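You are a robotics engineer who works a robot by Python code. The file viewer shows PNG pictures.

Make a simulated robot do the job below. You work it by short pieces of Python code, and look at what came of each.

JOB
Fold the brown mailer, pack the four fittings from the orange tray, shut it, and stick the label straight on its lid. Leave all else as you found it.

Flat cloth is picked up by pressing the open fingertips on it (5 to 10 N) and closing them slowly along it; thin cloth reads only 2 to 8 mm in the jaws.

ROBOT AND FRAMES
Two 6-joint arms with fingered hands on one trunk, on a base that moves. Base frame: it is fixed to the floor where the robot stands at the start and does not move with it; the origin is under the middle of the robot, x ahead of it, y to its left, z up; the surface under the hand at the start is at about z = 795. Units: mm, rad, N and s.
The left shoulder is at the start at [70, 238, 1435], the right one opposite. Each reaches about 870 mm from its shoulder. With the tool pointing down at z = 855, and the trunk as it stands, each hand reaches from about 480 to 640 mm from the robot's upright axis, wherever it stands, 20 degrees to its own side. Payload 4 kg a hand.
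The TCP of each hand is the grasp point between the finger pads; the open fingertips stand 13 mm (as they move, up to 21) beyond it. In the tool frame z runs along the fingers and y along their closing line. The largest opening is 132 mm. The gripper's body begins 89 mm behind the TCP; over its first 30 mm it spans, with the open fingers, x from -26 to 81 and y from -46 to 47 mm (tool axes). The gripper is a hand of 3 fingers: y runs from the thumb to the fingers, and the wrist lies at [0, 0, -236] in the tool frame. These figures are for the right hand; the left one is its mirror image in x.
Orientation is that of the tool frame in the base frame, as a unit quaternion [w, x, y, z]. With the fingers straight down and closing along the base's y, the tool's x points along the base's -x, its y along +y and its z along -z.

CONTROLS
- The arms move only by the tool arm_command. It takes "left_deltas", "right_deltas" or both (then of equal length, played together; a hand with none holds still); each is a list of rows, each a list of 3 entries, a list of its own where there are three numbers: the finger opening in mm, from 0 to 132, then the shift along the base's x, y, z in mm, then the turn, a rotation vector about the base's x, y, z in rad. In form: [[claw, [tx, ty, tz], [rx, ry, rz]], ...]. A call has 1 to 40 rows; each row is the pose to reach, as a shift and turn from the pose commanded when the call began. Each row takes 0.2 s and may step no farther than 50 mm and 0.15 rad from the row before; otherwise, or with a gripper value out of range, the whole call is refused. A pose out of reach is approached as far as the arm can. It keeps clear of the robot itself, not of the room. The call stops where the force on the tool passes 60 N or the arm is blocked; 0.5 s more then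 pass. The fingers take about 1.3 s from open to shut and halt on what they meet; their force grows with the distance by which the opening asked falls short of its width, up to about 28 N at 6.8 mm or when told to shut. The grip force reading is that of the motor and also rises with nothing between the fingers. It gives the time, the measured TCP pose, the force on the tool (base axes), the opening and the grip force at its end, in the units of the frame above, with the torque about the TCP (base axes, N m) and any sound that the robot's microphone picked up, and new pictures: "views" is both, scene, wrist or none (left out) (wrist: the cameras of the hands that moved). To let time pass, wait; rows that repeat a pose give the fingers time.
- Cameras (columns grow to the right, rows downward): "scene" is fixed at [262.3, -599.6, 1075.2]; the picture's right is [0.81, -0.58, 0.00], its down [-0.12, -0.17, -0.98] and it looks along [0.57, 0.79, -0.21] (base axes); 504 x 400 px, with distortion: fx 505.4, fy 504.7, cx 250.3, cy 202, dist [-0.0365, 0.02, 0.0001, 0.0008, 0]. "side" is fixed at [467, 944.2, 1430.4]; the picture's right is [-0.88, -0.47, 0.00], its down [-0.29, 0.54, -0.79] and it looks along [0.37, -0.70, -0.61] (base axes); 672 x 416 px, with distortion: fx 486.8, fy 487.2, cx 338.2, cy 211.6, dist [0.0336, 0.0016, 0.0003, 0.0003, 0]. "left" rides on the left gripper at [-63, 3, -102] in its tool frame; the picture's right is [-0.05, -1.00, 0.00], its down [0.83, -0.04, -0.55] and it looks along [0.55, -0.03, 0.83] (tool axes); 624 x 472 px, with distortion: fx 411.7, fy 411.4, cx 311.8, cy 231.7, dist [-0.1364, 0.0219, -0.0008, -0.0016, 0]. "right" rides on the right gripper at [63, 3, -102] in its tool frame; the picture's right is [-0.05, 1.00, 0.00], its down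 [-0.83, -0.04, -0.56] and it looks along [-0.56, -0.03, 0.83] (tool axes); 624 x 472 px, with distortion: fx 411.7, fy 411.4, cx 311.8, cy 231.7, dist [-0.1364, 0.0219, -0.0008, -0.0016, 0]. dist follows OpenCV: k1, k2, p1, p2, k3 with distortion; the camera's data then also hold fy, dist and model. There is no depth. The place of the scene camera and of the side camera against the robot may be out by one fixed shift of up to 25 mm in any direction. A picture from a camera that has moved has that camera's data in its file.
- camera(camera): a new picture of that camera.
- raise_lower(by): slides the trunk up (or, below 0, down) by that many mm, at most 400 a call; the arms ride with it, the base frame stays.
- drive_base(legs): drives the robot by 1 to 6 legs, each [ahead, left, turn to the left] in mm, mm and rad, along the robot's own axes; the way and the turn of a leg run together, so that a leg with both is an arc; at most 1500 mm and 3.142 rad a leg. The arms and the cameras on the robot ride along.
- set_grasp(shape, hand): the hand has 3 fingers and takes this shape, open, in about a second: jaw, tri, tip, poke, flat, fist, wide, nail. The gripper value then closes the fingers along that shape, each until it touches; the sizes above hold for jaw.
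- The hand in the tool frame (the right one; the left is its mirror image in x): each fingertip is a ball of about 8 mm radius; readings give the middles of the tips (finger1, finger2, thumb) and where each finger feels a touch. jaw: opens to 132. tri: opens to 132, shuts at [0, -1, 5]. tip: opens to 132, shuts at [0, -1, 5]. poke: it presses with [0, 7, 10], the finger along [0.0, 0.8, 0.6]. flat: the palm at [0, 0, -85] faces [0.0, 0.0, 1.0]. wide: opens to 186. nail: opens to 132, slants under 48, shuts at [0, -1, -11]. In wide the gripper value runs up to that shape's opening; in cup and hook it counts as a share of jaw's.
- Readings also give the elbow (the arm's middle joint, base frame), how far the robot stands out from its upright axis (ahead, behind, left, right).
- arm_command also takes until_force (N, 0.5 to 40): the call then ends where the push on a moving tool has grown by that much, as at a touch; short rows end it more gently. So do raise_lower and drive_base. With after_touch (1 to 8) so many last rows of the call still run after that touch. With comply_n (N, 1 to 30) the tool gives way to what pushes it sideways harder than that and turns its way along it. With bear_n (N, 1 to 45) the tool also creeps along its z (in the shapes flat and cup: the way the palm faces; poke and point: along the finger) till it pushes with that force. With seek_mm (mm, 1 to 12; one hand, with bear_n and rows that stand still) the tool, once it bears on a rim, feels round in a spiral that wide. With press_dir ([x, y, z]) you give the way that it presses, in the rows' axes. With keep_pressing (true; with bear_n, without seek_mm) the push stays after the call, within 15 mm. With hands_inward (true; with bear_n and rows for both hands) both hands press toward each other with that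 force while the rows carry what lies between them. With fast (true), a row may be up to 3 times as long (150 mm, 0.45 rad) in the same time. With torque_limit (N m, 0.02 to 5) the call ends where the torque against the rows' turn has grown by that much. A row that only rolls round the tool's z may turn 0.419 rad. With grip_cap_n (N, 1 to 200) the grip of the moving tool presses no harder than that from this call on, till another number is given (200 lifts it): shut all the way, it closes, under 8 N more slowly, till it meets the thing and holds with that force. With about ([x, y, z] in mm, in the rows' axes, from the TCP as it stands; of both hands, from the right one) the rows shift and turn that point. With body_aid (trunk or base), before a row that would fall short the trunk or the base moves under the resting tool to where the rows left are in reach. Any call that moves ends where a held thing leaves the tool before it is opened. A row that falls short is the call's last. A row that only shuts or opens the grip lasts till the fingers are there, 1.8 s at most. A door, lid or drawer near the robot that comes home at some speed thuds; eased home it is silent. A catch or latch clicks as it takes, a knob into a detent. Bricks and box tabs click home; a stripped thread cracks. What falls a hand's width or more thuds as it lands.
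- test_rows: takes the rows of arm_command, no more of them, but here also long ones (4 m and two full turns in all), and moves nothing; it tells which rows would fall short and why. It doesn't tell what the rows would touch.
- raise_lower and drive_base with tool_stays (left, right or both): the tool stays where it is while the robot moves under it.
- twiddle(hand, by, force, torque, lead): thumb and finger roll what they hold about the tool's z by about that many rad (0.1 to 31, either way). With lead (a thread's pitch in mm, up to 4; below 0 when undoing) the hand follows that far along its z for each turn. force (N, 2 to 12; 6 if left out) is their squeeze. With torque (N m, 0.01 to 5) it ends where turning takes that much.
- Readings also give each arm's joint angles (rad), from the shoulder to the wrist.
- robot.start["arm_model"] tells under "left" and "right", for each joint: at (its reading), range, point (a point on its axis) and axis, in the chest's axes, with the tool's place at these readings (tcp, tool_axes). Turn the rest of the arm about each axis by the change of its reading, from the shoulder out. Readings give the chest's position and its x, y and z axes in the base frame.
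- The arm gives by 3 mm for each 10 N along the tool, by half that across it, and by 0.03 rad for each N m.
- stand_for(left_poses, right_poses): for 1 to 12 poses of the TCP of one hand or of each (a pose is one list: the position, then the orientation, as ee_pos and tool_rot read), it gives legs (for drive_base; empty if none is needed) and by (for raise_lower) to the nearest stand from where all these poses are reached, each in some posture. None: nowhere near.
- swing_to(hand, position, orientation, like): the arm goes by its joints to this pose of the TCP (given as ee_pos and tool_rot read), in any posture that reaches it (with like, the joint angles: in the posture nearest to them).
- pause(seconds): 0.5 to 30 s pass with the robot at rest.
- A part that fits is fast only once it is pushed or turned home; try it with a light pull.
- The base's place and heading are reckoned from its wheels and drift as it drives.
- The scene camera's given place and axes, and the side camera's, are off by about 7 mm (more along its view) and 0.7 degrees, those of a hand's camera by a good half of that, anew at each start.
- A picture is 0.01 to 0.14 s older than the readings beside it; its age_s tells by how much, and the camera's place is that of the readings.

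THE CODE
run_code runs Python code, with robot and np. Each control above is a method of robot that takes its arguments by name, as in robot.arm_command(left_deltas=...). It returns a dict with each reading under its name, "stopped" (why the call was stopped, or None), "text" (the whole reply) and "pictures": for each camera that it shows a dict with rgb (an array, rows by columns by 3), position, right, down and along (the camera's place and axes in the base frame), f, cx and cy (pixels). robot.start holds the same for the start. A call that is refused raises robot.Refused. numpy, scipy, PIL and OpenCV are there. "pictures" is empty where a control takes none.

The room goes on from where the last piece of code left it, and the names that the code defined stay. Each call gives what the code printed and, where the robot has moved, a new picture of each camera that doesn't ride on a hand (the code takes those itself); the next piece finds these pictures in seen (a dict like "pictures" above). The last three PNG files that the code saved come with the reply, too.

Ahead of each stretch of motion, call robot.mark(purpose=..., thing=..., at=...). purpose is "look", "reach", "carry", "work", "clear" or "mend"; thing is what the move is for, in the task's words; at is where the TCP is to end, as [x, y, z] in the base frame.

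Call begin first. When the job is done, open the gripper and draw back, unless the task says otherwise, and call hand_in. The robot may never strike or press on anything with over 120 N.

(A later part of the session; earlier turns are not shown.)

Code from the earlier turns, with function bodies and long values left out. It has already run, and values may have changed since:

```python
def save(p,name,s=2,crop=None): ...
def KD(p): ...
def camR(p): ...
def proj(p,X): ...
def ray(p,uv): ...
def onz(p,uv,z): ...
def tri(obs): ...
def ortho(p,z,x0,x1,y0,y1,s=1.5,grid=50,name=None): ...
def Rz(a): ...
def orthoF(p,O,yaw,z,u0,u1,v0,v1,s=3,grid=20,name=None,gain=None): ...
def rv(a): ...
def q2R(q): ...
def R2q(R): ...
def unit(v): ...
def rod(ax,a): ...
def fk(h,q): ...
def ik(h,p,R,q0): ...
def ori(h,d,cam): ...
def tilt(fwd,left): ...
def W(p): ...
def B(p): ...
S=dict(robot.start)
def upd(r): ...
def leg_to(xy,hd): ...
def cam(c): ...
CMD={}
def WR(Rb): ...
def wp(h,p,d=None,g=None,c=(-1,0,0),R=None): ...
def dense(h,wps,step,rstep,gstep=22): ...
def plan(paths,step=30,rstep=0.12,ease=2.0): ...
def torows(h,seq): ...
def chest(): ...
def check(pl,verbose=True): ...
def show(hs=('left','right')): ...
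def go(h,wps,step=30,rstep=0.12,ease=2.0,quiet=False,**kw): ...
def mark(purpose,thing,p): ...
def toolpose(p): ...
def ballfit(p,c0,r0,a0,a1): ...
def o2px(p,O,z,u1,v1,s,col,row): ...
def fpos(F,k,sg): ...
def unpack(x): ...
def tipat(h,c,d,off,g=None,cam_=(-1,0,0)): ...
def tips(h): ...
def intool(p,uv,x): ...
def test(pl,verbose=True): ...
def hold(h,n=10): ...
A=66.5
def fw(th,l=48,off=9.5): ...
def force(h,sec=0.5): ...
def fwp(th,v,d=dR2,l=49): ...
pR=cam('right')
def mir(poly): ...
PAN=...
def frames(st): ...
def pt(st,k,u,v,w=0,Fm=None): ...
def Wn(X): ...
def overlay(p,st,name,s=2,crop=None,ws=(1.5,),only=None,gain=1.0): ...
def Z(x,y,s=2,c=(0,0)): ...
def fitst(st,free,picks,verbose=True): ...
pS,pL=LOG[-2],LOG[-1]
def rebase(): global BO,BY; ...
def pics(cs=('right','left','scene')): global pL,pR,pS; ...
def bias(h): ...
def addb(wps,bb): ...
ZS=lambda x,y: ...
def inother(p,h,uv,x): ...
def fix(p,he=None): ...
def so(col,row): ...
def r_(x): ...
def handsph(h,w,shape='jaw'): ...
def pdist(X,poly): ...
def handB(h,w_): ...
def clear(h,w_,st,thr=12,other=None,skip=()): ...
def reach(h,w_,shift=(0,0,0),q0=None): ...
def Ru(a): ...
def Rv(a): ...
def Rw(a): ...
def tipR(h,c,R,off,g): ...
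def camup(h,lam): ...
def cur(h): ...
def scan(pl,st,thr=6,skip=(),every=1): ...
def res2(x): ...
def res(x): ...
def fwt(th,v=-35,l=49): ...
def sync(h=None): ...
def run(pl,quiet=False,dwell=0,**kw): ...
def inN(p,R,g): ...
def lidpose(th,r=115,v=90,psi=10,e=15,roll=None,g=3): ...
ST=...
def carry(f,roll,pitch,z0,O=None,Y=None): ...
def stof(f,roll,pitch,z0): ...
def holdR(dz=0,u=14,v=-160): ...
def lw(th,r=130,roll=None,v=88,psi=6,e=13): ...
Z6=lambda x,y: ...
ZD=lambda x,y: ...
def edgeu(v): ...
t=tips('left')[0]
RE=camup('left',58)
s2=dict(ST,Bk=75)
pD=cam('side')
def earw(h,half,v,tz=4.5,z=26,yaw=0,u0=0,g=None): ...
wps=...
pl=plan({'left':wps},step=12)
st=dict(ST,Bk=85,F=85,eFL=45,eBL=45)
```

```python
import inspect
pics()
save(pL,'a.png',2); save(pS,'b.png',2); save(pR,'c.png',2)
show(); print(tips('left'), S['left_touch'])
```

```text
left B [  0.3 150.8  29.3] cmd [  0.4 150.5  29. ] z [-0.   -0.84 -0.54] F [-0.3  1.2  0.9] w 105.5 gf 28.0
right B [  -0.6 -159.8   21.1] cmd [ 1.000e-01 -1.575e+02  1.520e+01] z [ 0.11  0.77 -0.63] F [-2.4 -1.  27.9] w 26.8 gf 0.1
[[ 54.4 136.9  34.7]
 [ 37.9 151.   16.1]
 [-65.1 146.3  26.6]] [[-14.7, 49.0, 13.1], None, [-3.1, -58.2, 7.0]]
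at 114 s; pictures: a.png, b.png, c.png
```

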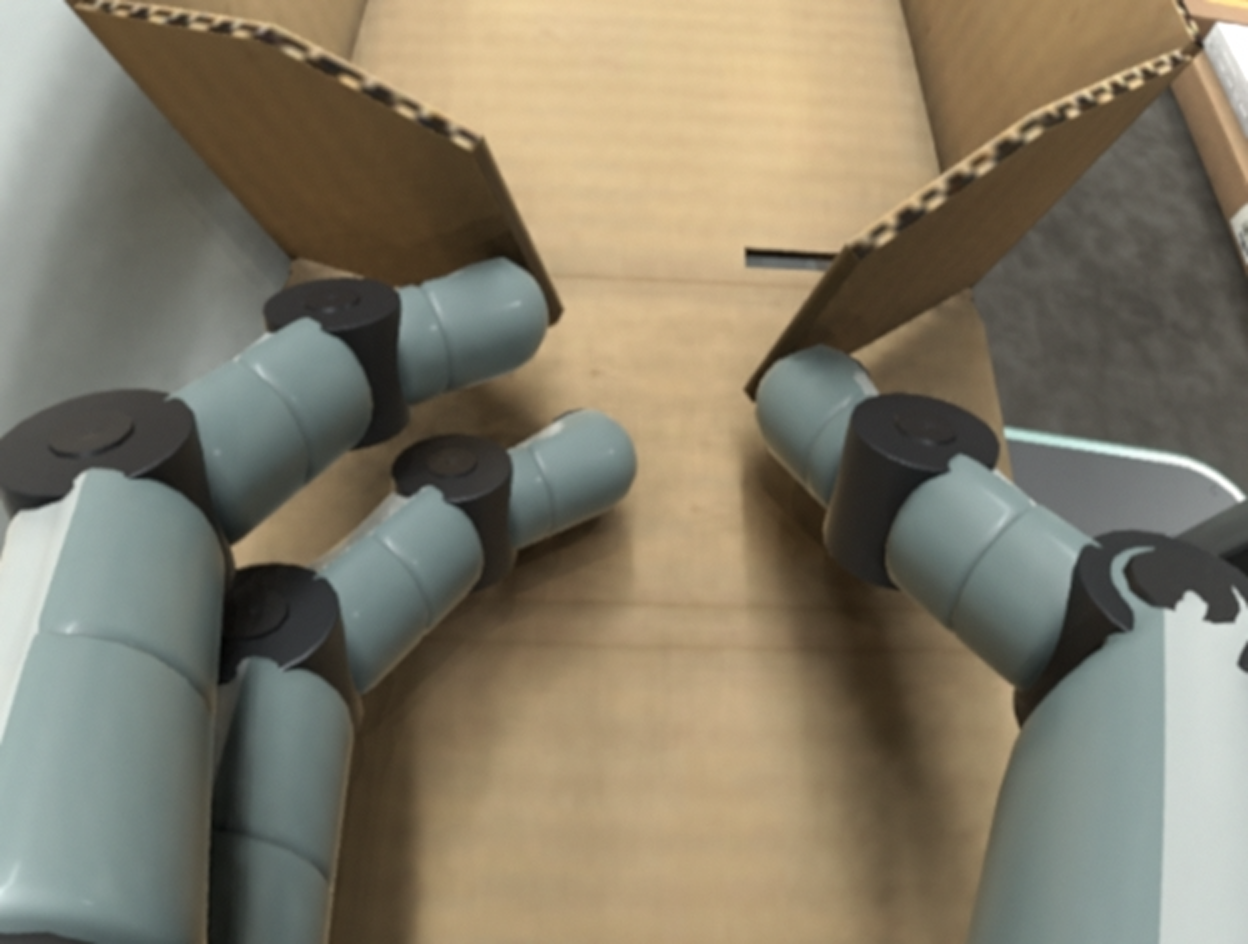

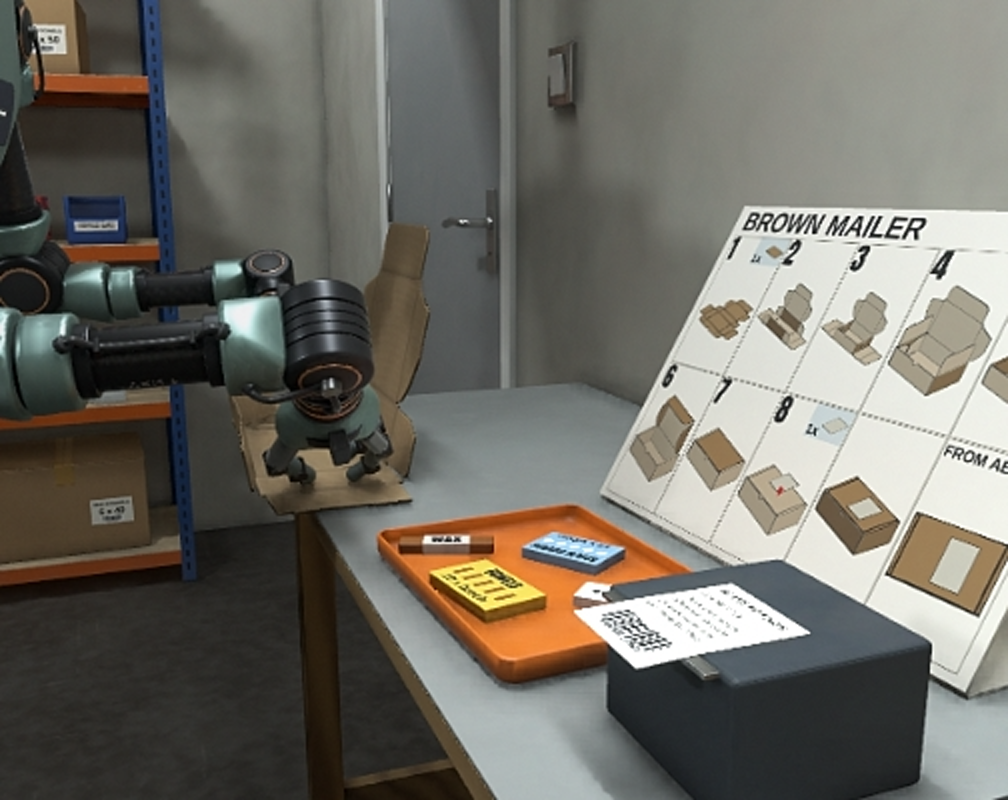

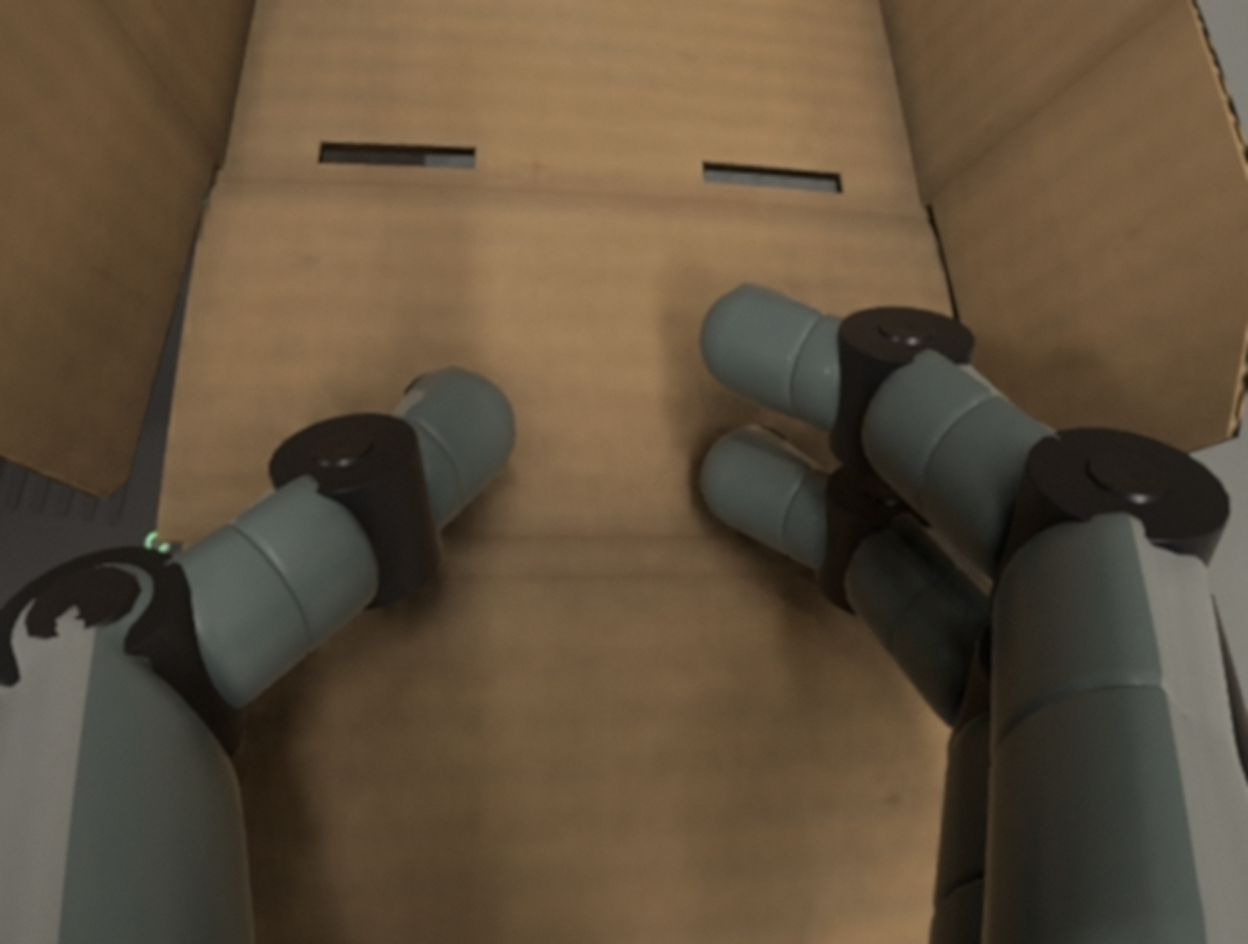

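```python
r=robot.camera(camera='left'); print([k for k in r.keys()]); 
r=upd(robot.pause(seconds=0.5)); show(); print(tips('left'), S['left_touch'], S['left_fingertips'], CMD['left'][2], r['left_mean force'])
pics()
q=fix(pL); print(proj(q,Wn(tips('left')))*2)
save(pL,'a.png',2)
```

```text
['stopped', 'text', 'taken', 'pictures']
left B [  0.3 151.   29.3] cmd [  0.4 150.5  29. ] z [-0.   -0.84 -0.54] F [0.3 2.2 0.3] w 25.4 gf 1.1
right B [  -1.1 -159.9   21.1] cmd [ 1.000e-01 -1.575e+02  1.520e+01] z [ 0.11  0.77 -0.63] F [-3.1 -1.  28.3] w 25.9 gf 0.1
[[ 18.3 140.   37. ]
 [  4.5 152.9  16.9]
 [-30.  147.5  27.3]] [[-16.3, 16.5, 14.1], None, [-3.6, -26.7, 9.7]] [[-12.4, 18.0, 5.1], [11.5, 4.2, 5.1], [-0.2, -30.3, 4.0]] 61.4 [0.38, 1.27, 0.02]
[[515.82011892 306.41916211]
 [608.96963755 455.93939326]
 [846.39780956 403.5414273 ]]
at 114 s; pictures: scene, side, a.png
```

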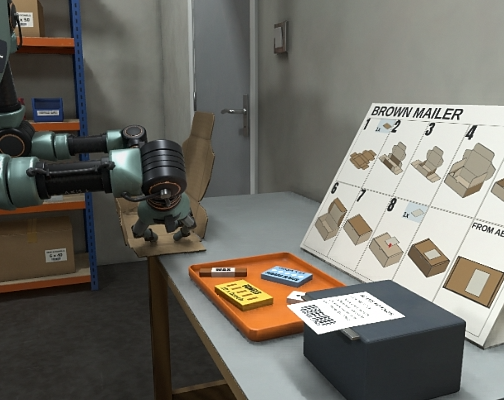

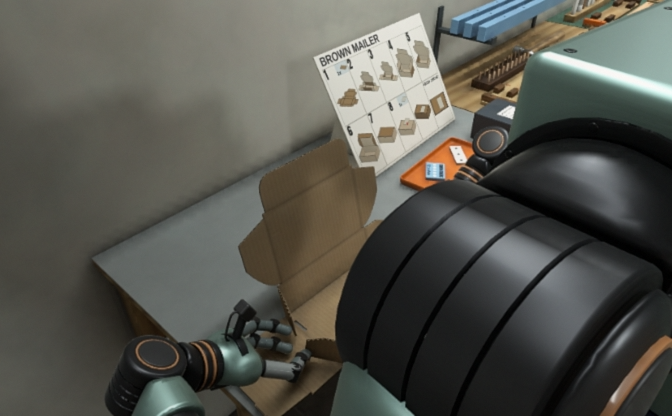

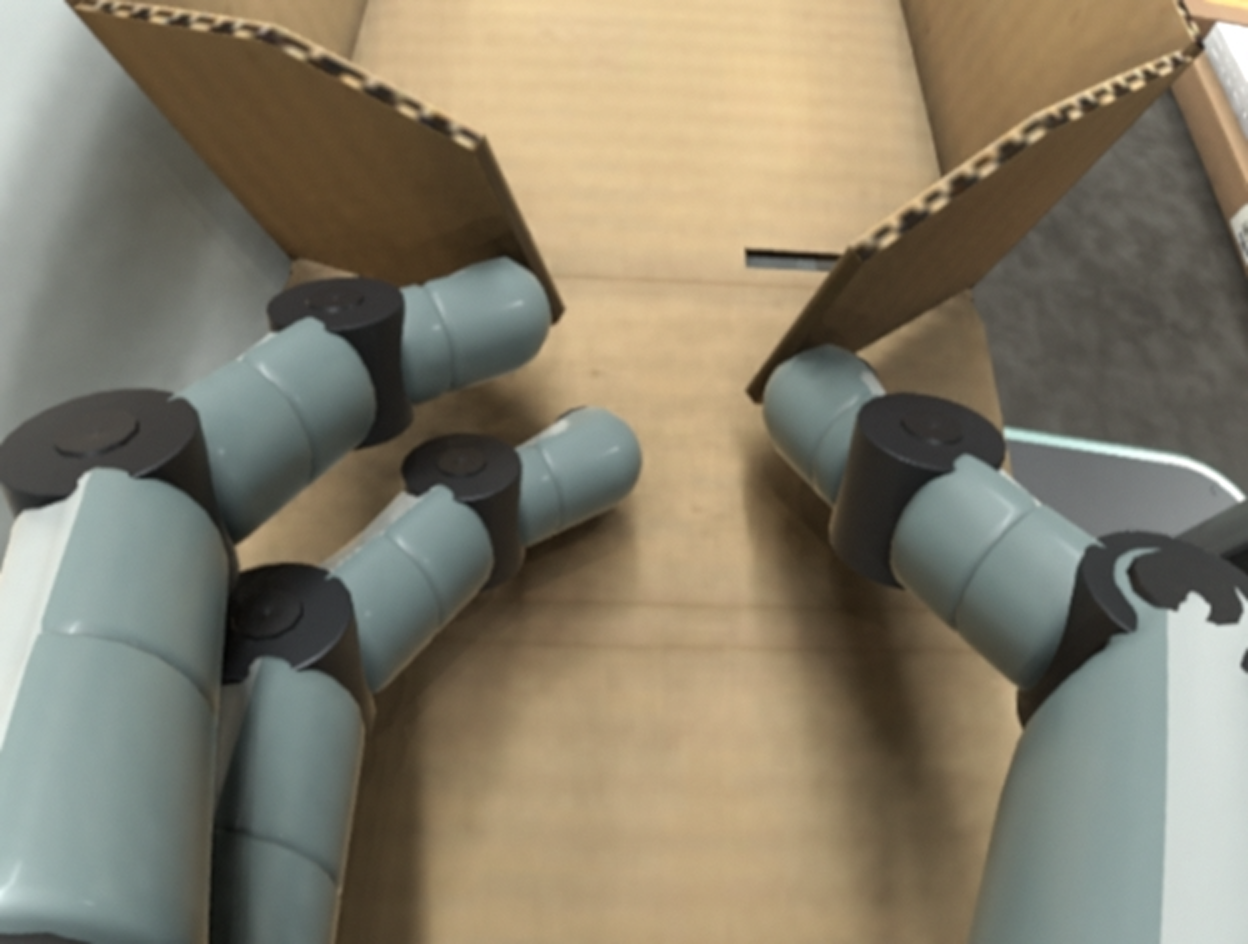

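```python
print(PAN['eBL'],PAN['eFL'])
st=dict(ST); st.update(eBL=55,eFL=42,F=83,Bk=82)
overlay(pL,st,'a.png',2,only=['floor','F','Bk','eBL','eFL','oL','tL','iL'],ws=(-1.5,))
```

```text
('Bk', (0, 105.5), (0, 1), [(69, 105.5), (69, 163), (73, 167.3), (111.4, 167.3), (124.5, 141), (127, 105.5)]) ('F', (0, 105.5), (0, 1), [(-69, 105.5), (-69, 163), (-73, 167.3), (-111.4, 167.3), (-124.5, 141), (-127, 105.5)])
at 114 s; pictures: a.png
```

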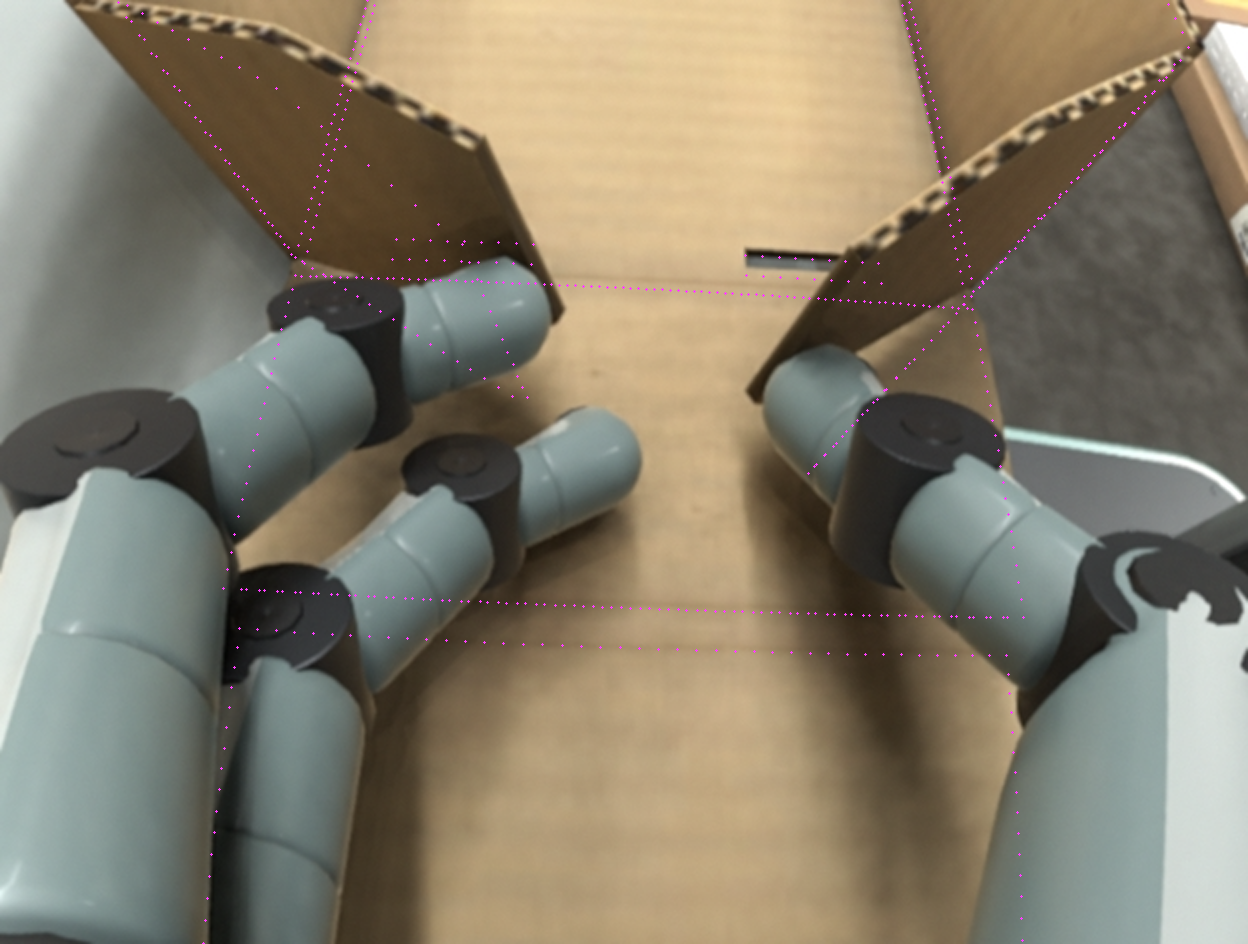

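```python
picks=[(pL,'eBL',(111.4,167.3,-1.5),Z(474,146)),(pL,'eBL',(73,167.3,-1.5),Z(553,322)),(pL,'eBL',(124.5,141,-1.5),Z(268,38)),(pL,'eBL',(127,105.5,-1.5),Z(72,8)),
(pL,'eFL',(-111.4,167.3,-1.5),Z(862,256)),(pL,'eFL',(-73,167.3,-1.5),Z(760,402)),(pL,'eFL',(-124.5,141,-1.5),Z(1040,128)),(pL,'eFL',(-127,105.5,-1.5),Z(1202,52)),
(pL,'floor',(-21.3,99.3,1.5),Z(745,248)),(pL,'floor',(-21.3,104.3,1.5),Z(745,266)),
(pL,'floor',((-60,109,1.5),(60,109,1.5)),Z(580,277)),(pL,'floor',((-60,109,1.5),(60,109,1.5)),Z(810,284)),
(pL,'oL',((-60,172.2,1.5),(60,172.2,1.5)),Z(450,602)),(pL,'oL',((-60,172.2,1.5),(60,172.2,1.5)),Z(850,607))]
st=fitst(st,['eBL','eFL','F','Bk','du','dv','dyaw'],picks)
overlay(pL,st,'a.png',2,only=['floor','F','Bk','eBL','eFL','oL','tL','iL'],ws=(-1.5,))
```

```text
{'eBL': 66.8, 'eFL': 55.1, 'F': 80.5, 'Bk': 76.6, 'du': 1.7, 'dv': -0.0, 'dyaw': 0.7} res [ 0.3  0.2  2.5 -0.4 -3.9  0.8  2.   1.3 -0.2  0.5 -3.2  0.1  4.4 -0.5
 -6.9  4.4 -0.4 -2.1  0.3 -1.  -0.3  1.3 -2.3  0. ]
at 114 s; pictures: a.png
```

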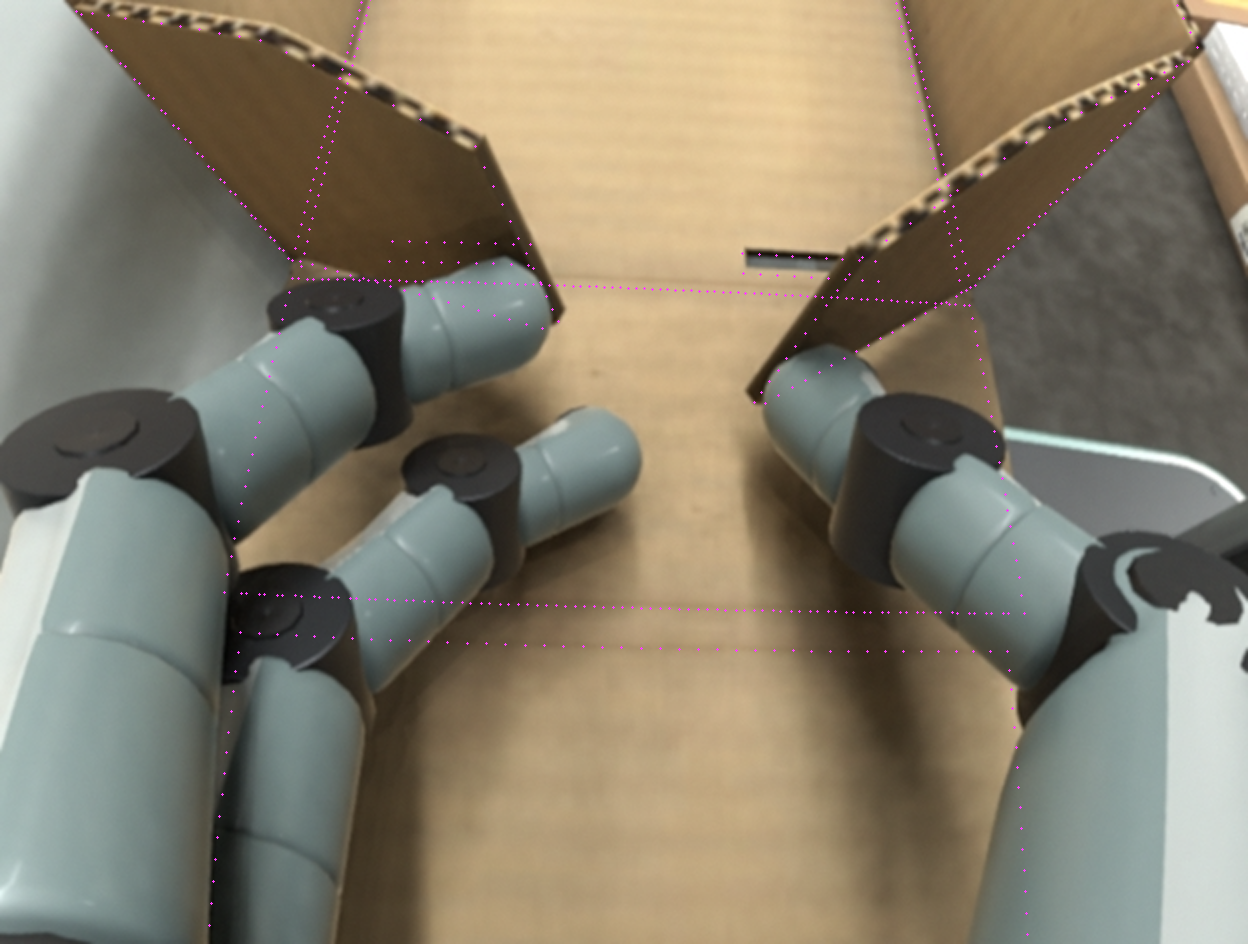

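```python
ST.update({k:st[k] for k in ['eBL','eFL','F','Bk']}); ST.update(du=1.0,dyaw=0.3)
def earang(h,w_,st,k):
    X,r,nm=handB(h,w_)
    for a in np.arange(170,0,-1.):
        s=dict(st); s[k]=a; R,t=frames(s)[k]; d=pdist((X-t)@R,PAN[k][3])-r; i=d.argmin()
        if d[i]<0: 
            L=(X[i]-t)@R; return a,nm[i],round(abs(L[1])-105.5),round(abs(L[0])-66.5)
    return None
st0=dict(ST); st0.update(F=78,Bk=74.5)
for g,u0,yaw in [(28,-2,3),(36,-2,3)]:
    print(g,u0,yaw)
    for v in [140,120,100,90,80,75,70,65]:
        w_=earw('left',24,v,yaw=yaw,u0=u0,g=g)
        print(v,earang('left',w_,st0,'eBL'),earang('left',w_,st0,'eFL'),{k:x for k,x in clear('left',w_,st0,8).items() if k[0]!='e'},reach('left',w_)[1:])
```

```text
28 -2 3
140 (np.float64(70.0), 'f1_0tip', 61, 21) (np.float64(64.0), 'th_0tip', 56, 15) {'oL': (5, 'f2_0tip'), 'table': (8, 'f2_0tip')} (0, np.float64(0.58))
120 (np.float64(90.0), 'f1_0tip', 54, 21) (np.float64(86.0), 'th_0tip', 47, 15) {'oL': (5, 'f2_0tip'), 'table': (8, 'f2_0tip')} (0, np.float64(0.56))
100 (np.float64(111.0), 'f1_0tip', 54, 21) (np.float64(110.0), 'th_0tip', 45, 15) {'floor': (5, 'f2_0tip'), 'oL': (5, 'f2_0tip'), 'table': (8, 'f2_0tip')} (0, np.float64(0.55))
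90 (np.float64(120.0), 'f1_0tip', 57, 21) (np.float64(122.0), 'th_0tip', 48, 15) {'floor': (5, 'f2_0tip'), 'table': (8, 'f2_0tip')} (0, np.float64(0.52))
80 (np.float64(128.0), 'f1_0tip', 61, 21) (np.float64(131.0), 'th_0tip', 52, 15) {'floor': (5, 'f2_0tip'), 'table': (8, 'f2_0tip')} (0, np.float64(0.48))
75 (np.float64(131.0), 'f1_0tip', 64, 21) (np.float64(135.0), 'th_0tip', 55, 15) {'floor': (5, 'f2_0tip'), 'table': (8, 'f2_0tip')} (0, np.float64(0.47))
70 (np.float64(133.0), 'f1_0', 62, 24) (np.float64(138.0), 'th_0tip', 58, 15) {'floor': (5, 'f2_0tip'), 'table': (8, 'f2_0tip')} (0, np.float64(0.45))
65 (np.float64(136.0), 'f1_0', 61, 28) (np.float64(141.0), 'th_0tip', 61, 15) {'floor': (5, 'f2_0tip'), 'table': (8, 'f2_0tip')} (0, np.float64(0.43))
36 -2 3
140 (np.float64(68.0), 'f1_0tip', 57, 22) (np.float64(62.0), 'th_0tip', 53, 16) {'oL': (5, 'f2_0tip'), 'table': (8, 'f2_0tip')} (0, np.float64(0.58))
120 (np.float64(89.0), 'f1_0tip', 50, 22) (np.float64(86.0), 'th_0tip', 43, 16) {'oL': (5, 'f2_0tip'), 'table': (8, 'f2_0tip')} (0, np.float64(0.56))
100 (np.float64(112.0), 'f1_0tip', 50, 22) (np.float64(113.0), 'th_0tip', 41, 16) {'floor': (5, 'f2_0tip'), 'oL': (5, 'f2_0tip'), 'table': (8, 'f2_0tip')} (0, np.float64(0.55))
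90 (np.float64(122.0), 'f1_0tip', 53, 22) (np.float64(124.0), 'th_0tip', 44, 16) {'floor': (5, 'f2_0tip'), 'table': (8, 'f2_0tip')} (0, np.float64(0.52))
80 (np.float64(130.0), 'f1_0tip', 58, 22) (np.float64(134.0), 'th_0tip', 49, 16) {'floor': (5, 'f2_0tip'), 'table': (8, 'f2_0tip')} (0, np.float64(0.48))
75 (np.float64(134.0), 'f1_0tip', 61, 22) (np.float64(138.0), 'th_0tip', 51, 16) {'floor': (5, 'f2_0tip'), 'table': (8, 'f2_0tip')} (0, np.float64(0.47))
70 (np.float64(137.0), 'f1_0tip', 64, 22) (np.float64(142.0), 'th_0tip', 55, 16) {'floor': (5, 'f2_0tip'), 'table': (8, 'f2_0tip')} (0, np.float64(0.45))
65 (np.float64(138.0), 'f1_0', 63, 25) (np.float64(145.0), 'th_0tip', 58, 16) {'floor': (5, 'f2_0tip'), 'table': (8, 'f2_0tip')} (0, np.float64(0.43))
at 114 s; pictures: none, as the robot has not moved
```

```python
CMD['left'][2]=30
path=[(138,36,0,2),(120,44,0,3),(100,46,1,3),(78,50,1.5,3)]
wps=[earw('left',24,v,yaw=yaw,u0=u0,g=g) for v,g,u0,yaw in path]
for w_ in wps: print(earang('left',w_,st0,'eBL'),earang('left',w_,st0,'eFL'))
mark('work','left ears of the brown mailer',B(wps[-1][0]))
pl=plan({'left':wps},step=12,ease=1); check(pl)
r=run(pl,until_force=12)
print(tips('left'),S['left_touch'])
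pics(); save(pL,'a.png',2)
```

```text
(np.float64(70.0), 'f1_0tip', 54, 23) (np.float64(65.0), 'th_0tip', 53, 16)
(np.float64(89.0), 'f1_0tip', 44, 24) (np.float64(86.0), 'th_0tip', 41, 17)
(np.float64(116.0), 'f1_0tip', 43, 24) (np.float64(114.0), 'th_0tip', 39, 17)
(np.float64(139.0), 'f1_0tip', 51, 25) (np.float64(139.0), 'th_0tip', 47, 17)
left rows 7 min margin 0.48 at 6, err 0.0, max dq 0.04 q [-0.07  0.08  0.    1.73  1.07 -1.48  0.16]
stopped: None {'left_touch': [[-16.3, 40.9, 9.2], None, [-4.9, -39.2, 14.2]], 'right_still pressing with': 28, 'right_touch': [None, [-15.2, 20.7, 13.8], [-4.0, -25.0, 13.7]]}
t 117.4
left B [ 1.  81.5 28.3] cmd [ 1.3 81.8 28.4] z [ 0.04 -0.85 -0.52] F [0.2 0.4 0.7] w 50.9 gf 0.1
[[ 35.6  72.3  36.5]
 [ 34.1  85.3  15.4]
 [-33.9  75.4  25.6]] [[-16.3, 40.9, 9.2], None, [-4.9, -39.2, 14.2]]
at 117 s; pictures: scene, side, a.png
```

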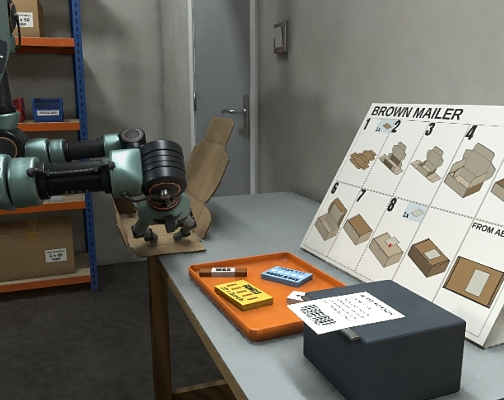

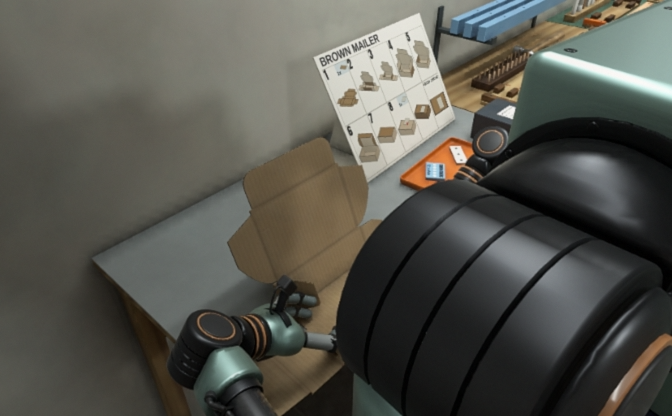

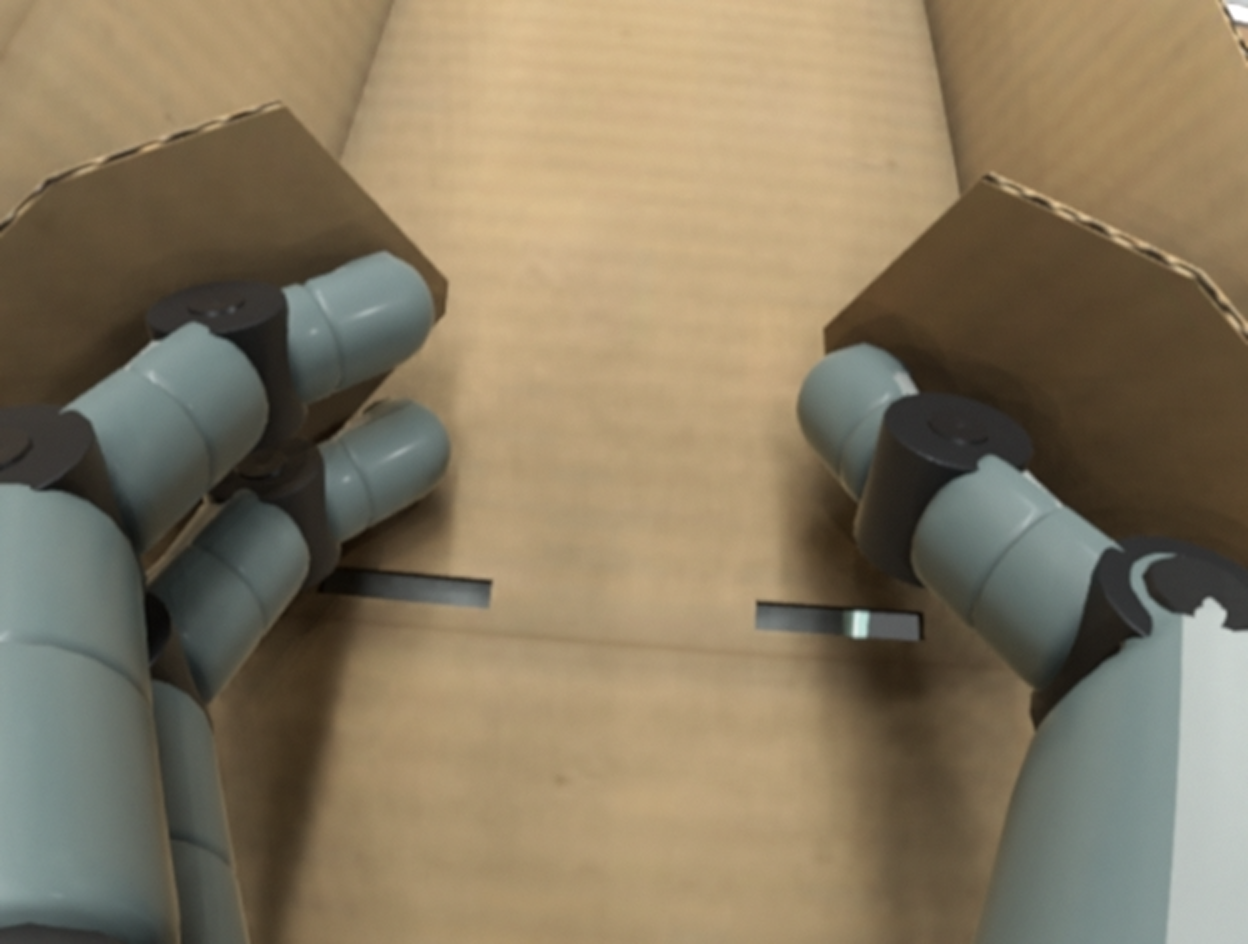

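```python
picks=[(pL,'eBL',(111.4,167.3,-1.5),Z(280,106)),(pL,'eBL',(73,167.3,-1.5),Z(447,281)),(pL,'eBL',(124.5,141,-1.5),Z(48,186)),
(pL,'eFL',(-111.4,167.3,-1.5),Z(984,180)),(pL,'eFL',(-73,167.3,-1.5),Z(824,330)),(pL,'eFL',(-124.5,141,-1.5),Z(1194,280)),
(pL,'floor',(-21.3,99.3,1.5),Z(757,601)),(pL,'floor',(-21.3,104.3,1.5),Z(755,629)),(pL,'floor',(21.3,99.3,1.5),Z(492,579)),(pL,'floor',(21.3,104.3,1.5),Z(489,609)),(pL,'floor',(-49,104.3,1.5),Z(923,641)),
]
st=dict(ST); st.update(eBL=125,eFL=130,F=72,Bk=65)
st=fitst(st,['eBL','eFL','F','Bk','du','dv','dyaw'],picks)
overlay(pL,st,'a.png',2,only=['floor','F','Bk','eBL','eFL','oL','tL','iL'],ws=(-1.5,))
overlay(pS,st,'b.png',4,crop=(80,90,280,290),only=['floor','F','Bk','lid','flap'],ws=(1.5,))
```

```text
{'eBL': 142.6, 'eFL': 142.5, 'F': 74.8, 'Bk': 67.6, 'du': 1.3, 'dv': 0.7, 'dyaw': 0.3} res [ 1.  -1.3 -3.2  0.6 -0.3  2.5 -1.2 -0.9  3.9  0.5  0.3  3.9  0.1 -1.2
  0.8  0.2 -0.9 -1.  -1.5 -0.7  1.9 -0.2]
at 117 s; pictures: a.png, b.png
```

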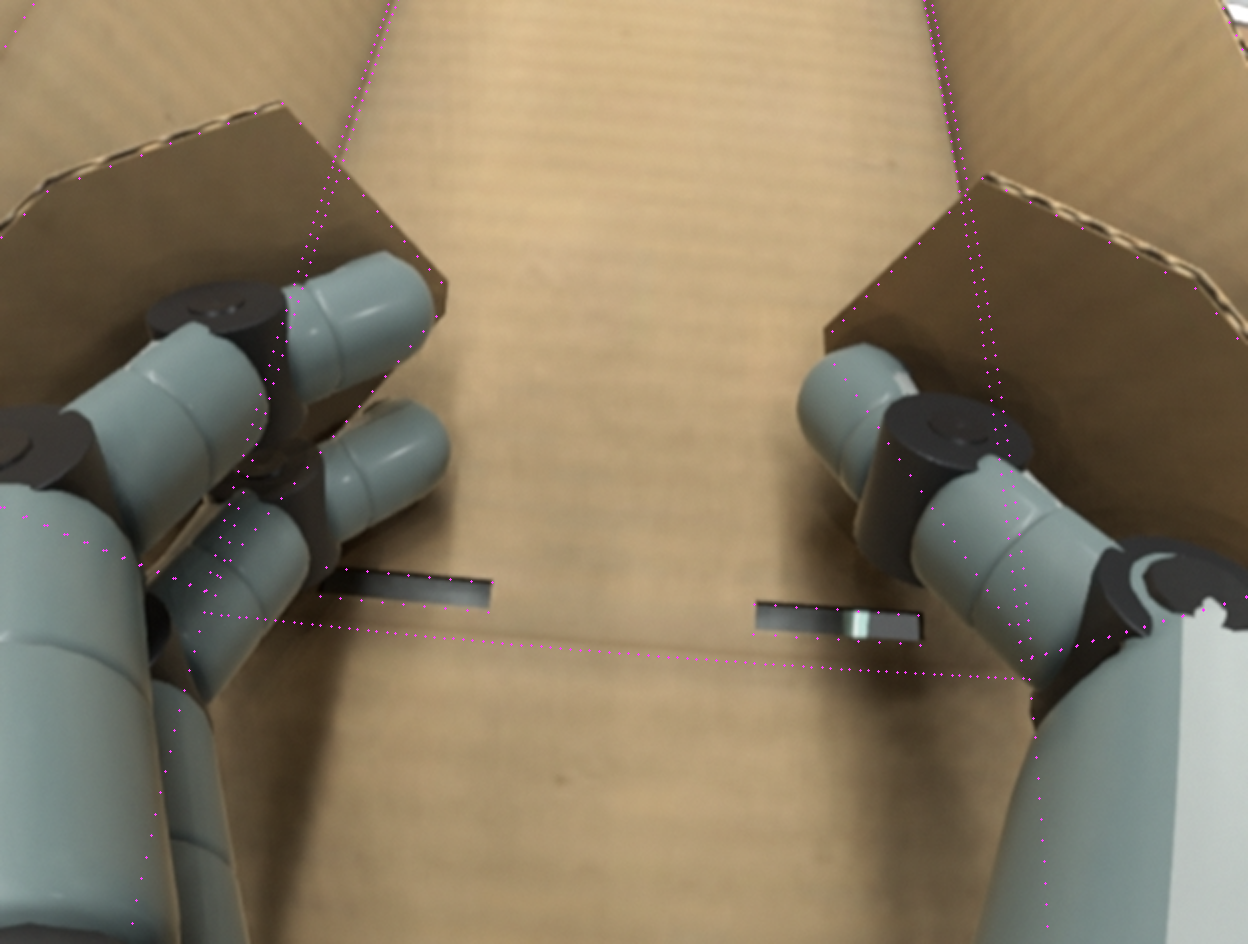

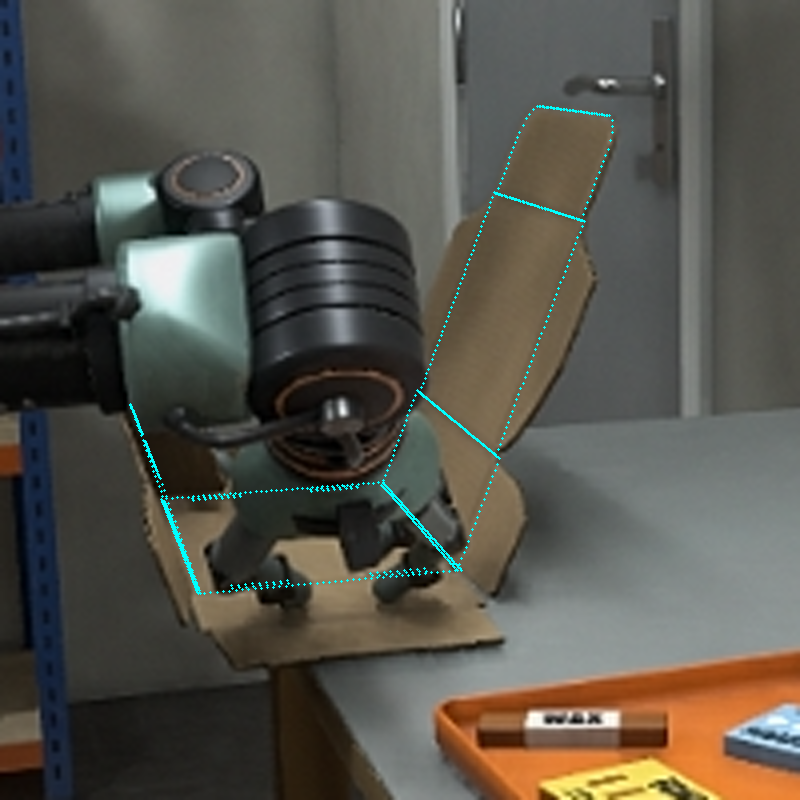

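```python
ST.update(du=1.3,dv=0.5,dyaw=0.3,F=78,Bk=74.5,eBL=75,eFL=75)
for k in ['oR','tR','iR','wR','lid','flap','F','Bk']: print(k,PAN[k])
print({k:S[k] for k in S if 'stand' in k or 'base' in k})
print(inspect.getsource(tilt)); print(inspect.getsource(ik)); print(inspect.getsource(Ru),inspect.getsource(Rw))
print([ (j['range']) for j in robot.start['arm_model']['right']['joints']] if 'joints' in robot.start['arm_model']['right'] else robot.start['arm_model']['right'])
def holdF(h,v,lam,g=50,u=39,dz=0):
    "lower finger and thumb on the floor; (u,v) is the lower finger's place"
    pit=np.degrees(np.arctan((12*np.sin(np.radians(lam))-1)/(g+16.8)))
    R=Rv(-pit)@camup(h,lam); return tipR(h,(u,v,11+dz),R,((12 if h=='left' else -12),g/2+8.3,4.5),g)
for v,lam in [(45,35),(35,40),(25,40),(25,45),(15,45),(5,50)]:
    w_=holdF('left',v,lam); print(v,lam,clear('left',w_,ST,15),reach('left',w_),B(w_[0]-236*w_[1][:,2]).round())
```

```text
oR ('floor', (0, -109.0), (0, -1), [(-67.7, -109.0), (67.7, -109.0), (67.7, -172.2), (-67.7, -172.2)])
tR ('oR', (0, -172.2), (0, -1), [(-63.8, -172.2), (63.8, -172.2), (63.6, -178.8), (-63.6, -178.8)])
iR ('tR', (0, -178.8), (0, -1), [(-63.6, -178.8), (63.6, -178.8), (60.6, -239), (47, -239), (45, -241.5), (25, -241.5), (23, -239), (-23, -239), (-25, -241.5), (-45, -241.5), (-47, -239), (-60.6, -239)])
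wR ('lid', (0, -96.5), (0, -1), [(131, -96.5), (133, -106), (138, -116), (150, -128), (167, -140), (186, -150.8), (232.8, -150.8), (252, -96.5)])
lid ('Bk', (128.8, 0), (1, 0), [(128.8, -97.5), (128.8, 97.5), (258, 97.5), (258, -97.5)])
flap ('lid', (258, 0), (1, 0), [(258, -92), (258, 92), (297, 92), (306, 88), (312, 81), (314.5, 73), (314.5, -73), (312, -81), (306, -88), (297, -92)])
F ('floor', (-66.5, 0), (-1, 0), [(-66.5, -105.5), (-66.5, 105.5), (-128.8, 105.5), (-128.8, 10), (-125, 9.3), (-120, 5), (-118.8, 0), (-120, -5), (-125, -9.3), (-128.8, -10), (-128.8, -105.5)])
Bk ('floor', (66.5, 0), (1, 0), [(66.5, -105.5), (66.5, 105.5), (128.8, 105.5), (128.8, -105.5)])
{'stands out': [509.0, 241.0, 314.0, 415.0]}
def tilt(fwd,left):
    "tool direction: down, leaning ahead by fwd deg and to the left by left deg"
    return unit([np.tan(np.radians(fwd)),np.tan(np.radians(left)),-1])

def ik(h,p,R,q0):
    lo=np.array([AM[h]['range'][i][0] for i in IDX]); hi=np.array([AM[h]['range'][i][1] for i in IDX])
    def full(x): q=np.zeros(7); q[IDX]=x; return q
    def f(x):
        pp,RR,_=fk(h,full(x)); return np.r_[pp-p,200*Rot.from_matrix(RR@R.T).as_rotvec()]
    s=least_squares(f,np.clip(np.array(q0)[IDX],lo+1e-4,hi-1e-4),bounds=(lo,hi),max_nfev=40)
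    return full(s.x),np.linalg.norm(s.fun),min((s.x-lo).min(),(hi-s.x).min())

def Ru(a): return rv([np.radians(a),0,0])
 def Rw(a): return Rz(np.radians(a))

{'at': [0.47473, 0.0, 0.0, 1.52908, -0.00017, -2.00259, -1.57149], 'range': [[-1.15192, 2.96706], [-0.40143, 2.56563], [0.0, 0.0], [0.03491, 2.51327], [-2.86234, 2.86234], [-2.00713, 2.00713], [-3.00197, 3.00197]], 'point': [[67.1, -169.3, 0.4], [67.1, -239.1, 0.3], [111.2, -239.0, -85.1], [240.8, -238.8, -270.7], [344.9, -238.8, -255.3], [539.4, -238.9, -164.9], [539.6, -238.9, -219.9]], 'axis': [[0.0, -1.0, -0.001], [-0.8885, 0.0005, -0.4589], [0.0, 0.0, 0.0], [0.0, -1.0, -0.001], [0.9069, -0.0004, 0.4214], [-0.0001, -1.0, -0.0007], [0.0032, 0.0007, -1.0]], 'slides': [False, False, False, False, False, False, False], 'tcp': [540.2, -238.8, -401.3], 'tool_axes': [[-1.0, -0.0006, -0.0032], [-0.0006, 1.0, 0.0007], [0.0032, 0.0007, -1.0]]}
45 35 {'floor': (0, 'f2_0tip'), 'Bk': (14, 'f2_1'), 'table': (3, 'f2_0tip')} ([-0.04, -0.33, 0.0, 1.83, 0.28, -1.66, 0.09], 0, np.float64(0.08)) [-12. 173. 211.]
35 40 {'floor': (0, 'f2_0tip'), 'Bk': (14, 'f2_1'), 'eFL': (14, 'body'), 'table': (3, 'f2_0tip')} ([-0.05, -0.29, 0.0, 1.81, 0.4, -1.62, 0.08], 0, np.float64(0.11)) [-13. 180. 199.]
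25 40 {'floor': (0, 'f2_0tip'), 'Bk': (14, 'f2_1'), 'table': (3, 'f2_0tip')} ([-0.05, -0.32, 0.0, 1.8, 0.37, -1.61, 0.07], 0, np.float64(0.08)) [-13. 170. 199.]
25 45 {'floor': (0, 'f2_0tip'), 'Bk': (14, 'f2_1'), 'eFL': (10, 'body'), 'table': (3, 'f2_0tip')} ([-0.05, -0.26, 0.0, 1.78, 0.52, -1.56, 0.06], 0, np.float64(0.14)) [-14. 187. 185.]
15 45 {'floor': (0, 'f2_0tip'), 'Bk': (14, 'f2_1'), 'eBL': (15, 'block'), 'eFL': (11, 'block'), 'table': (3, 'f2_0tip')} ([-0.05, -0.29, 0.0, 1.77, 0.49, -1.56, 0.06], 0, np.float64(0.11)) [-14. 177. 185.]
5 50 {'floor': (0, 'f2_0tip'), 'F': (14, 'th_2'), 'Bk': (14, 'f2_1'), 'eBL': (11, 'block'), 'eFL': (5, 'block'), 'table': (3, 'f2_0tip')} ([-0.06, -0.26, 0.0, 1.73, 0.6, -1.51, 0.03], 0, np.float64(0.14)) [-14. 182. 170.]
at 117 s; pictures: none, as the robot has not moved
```

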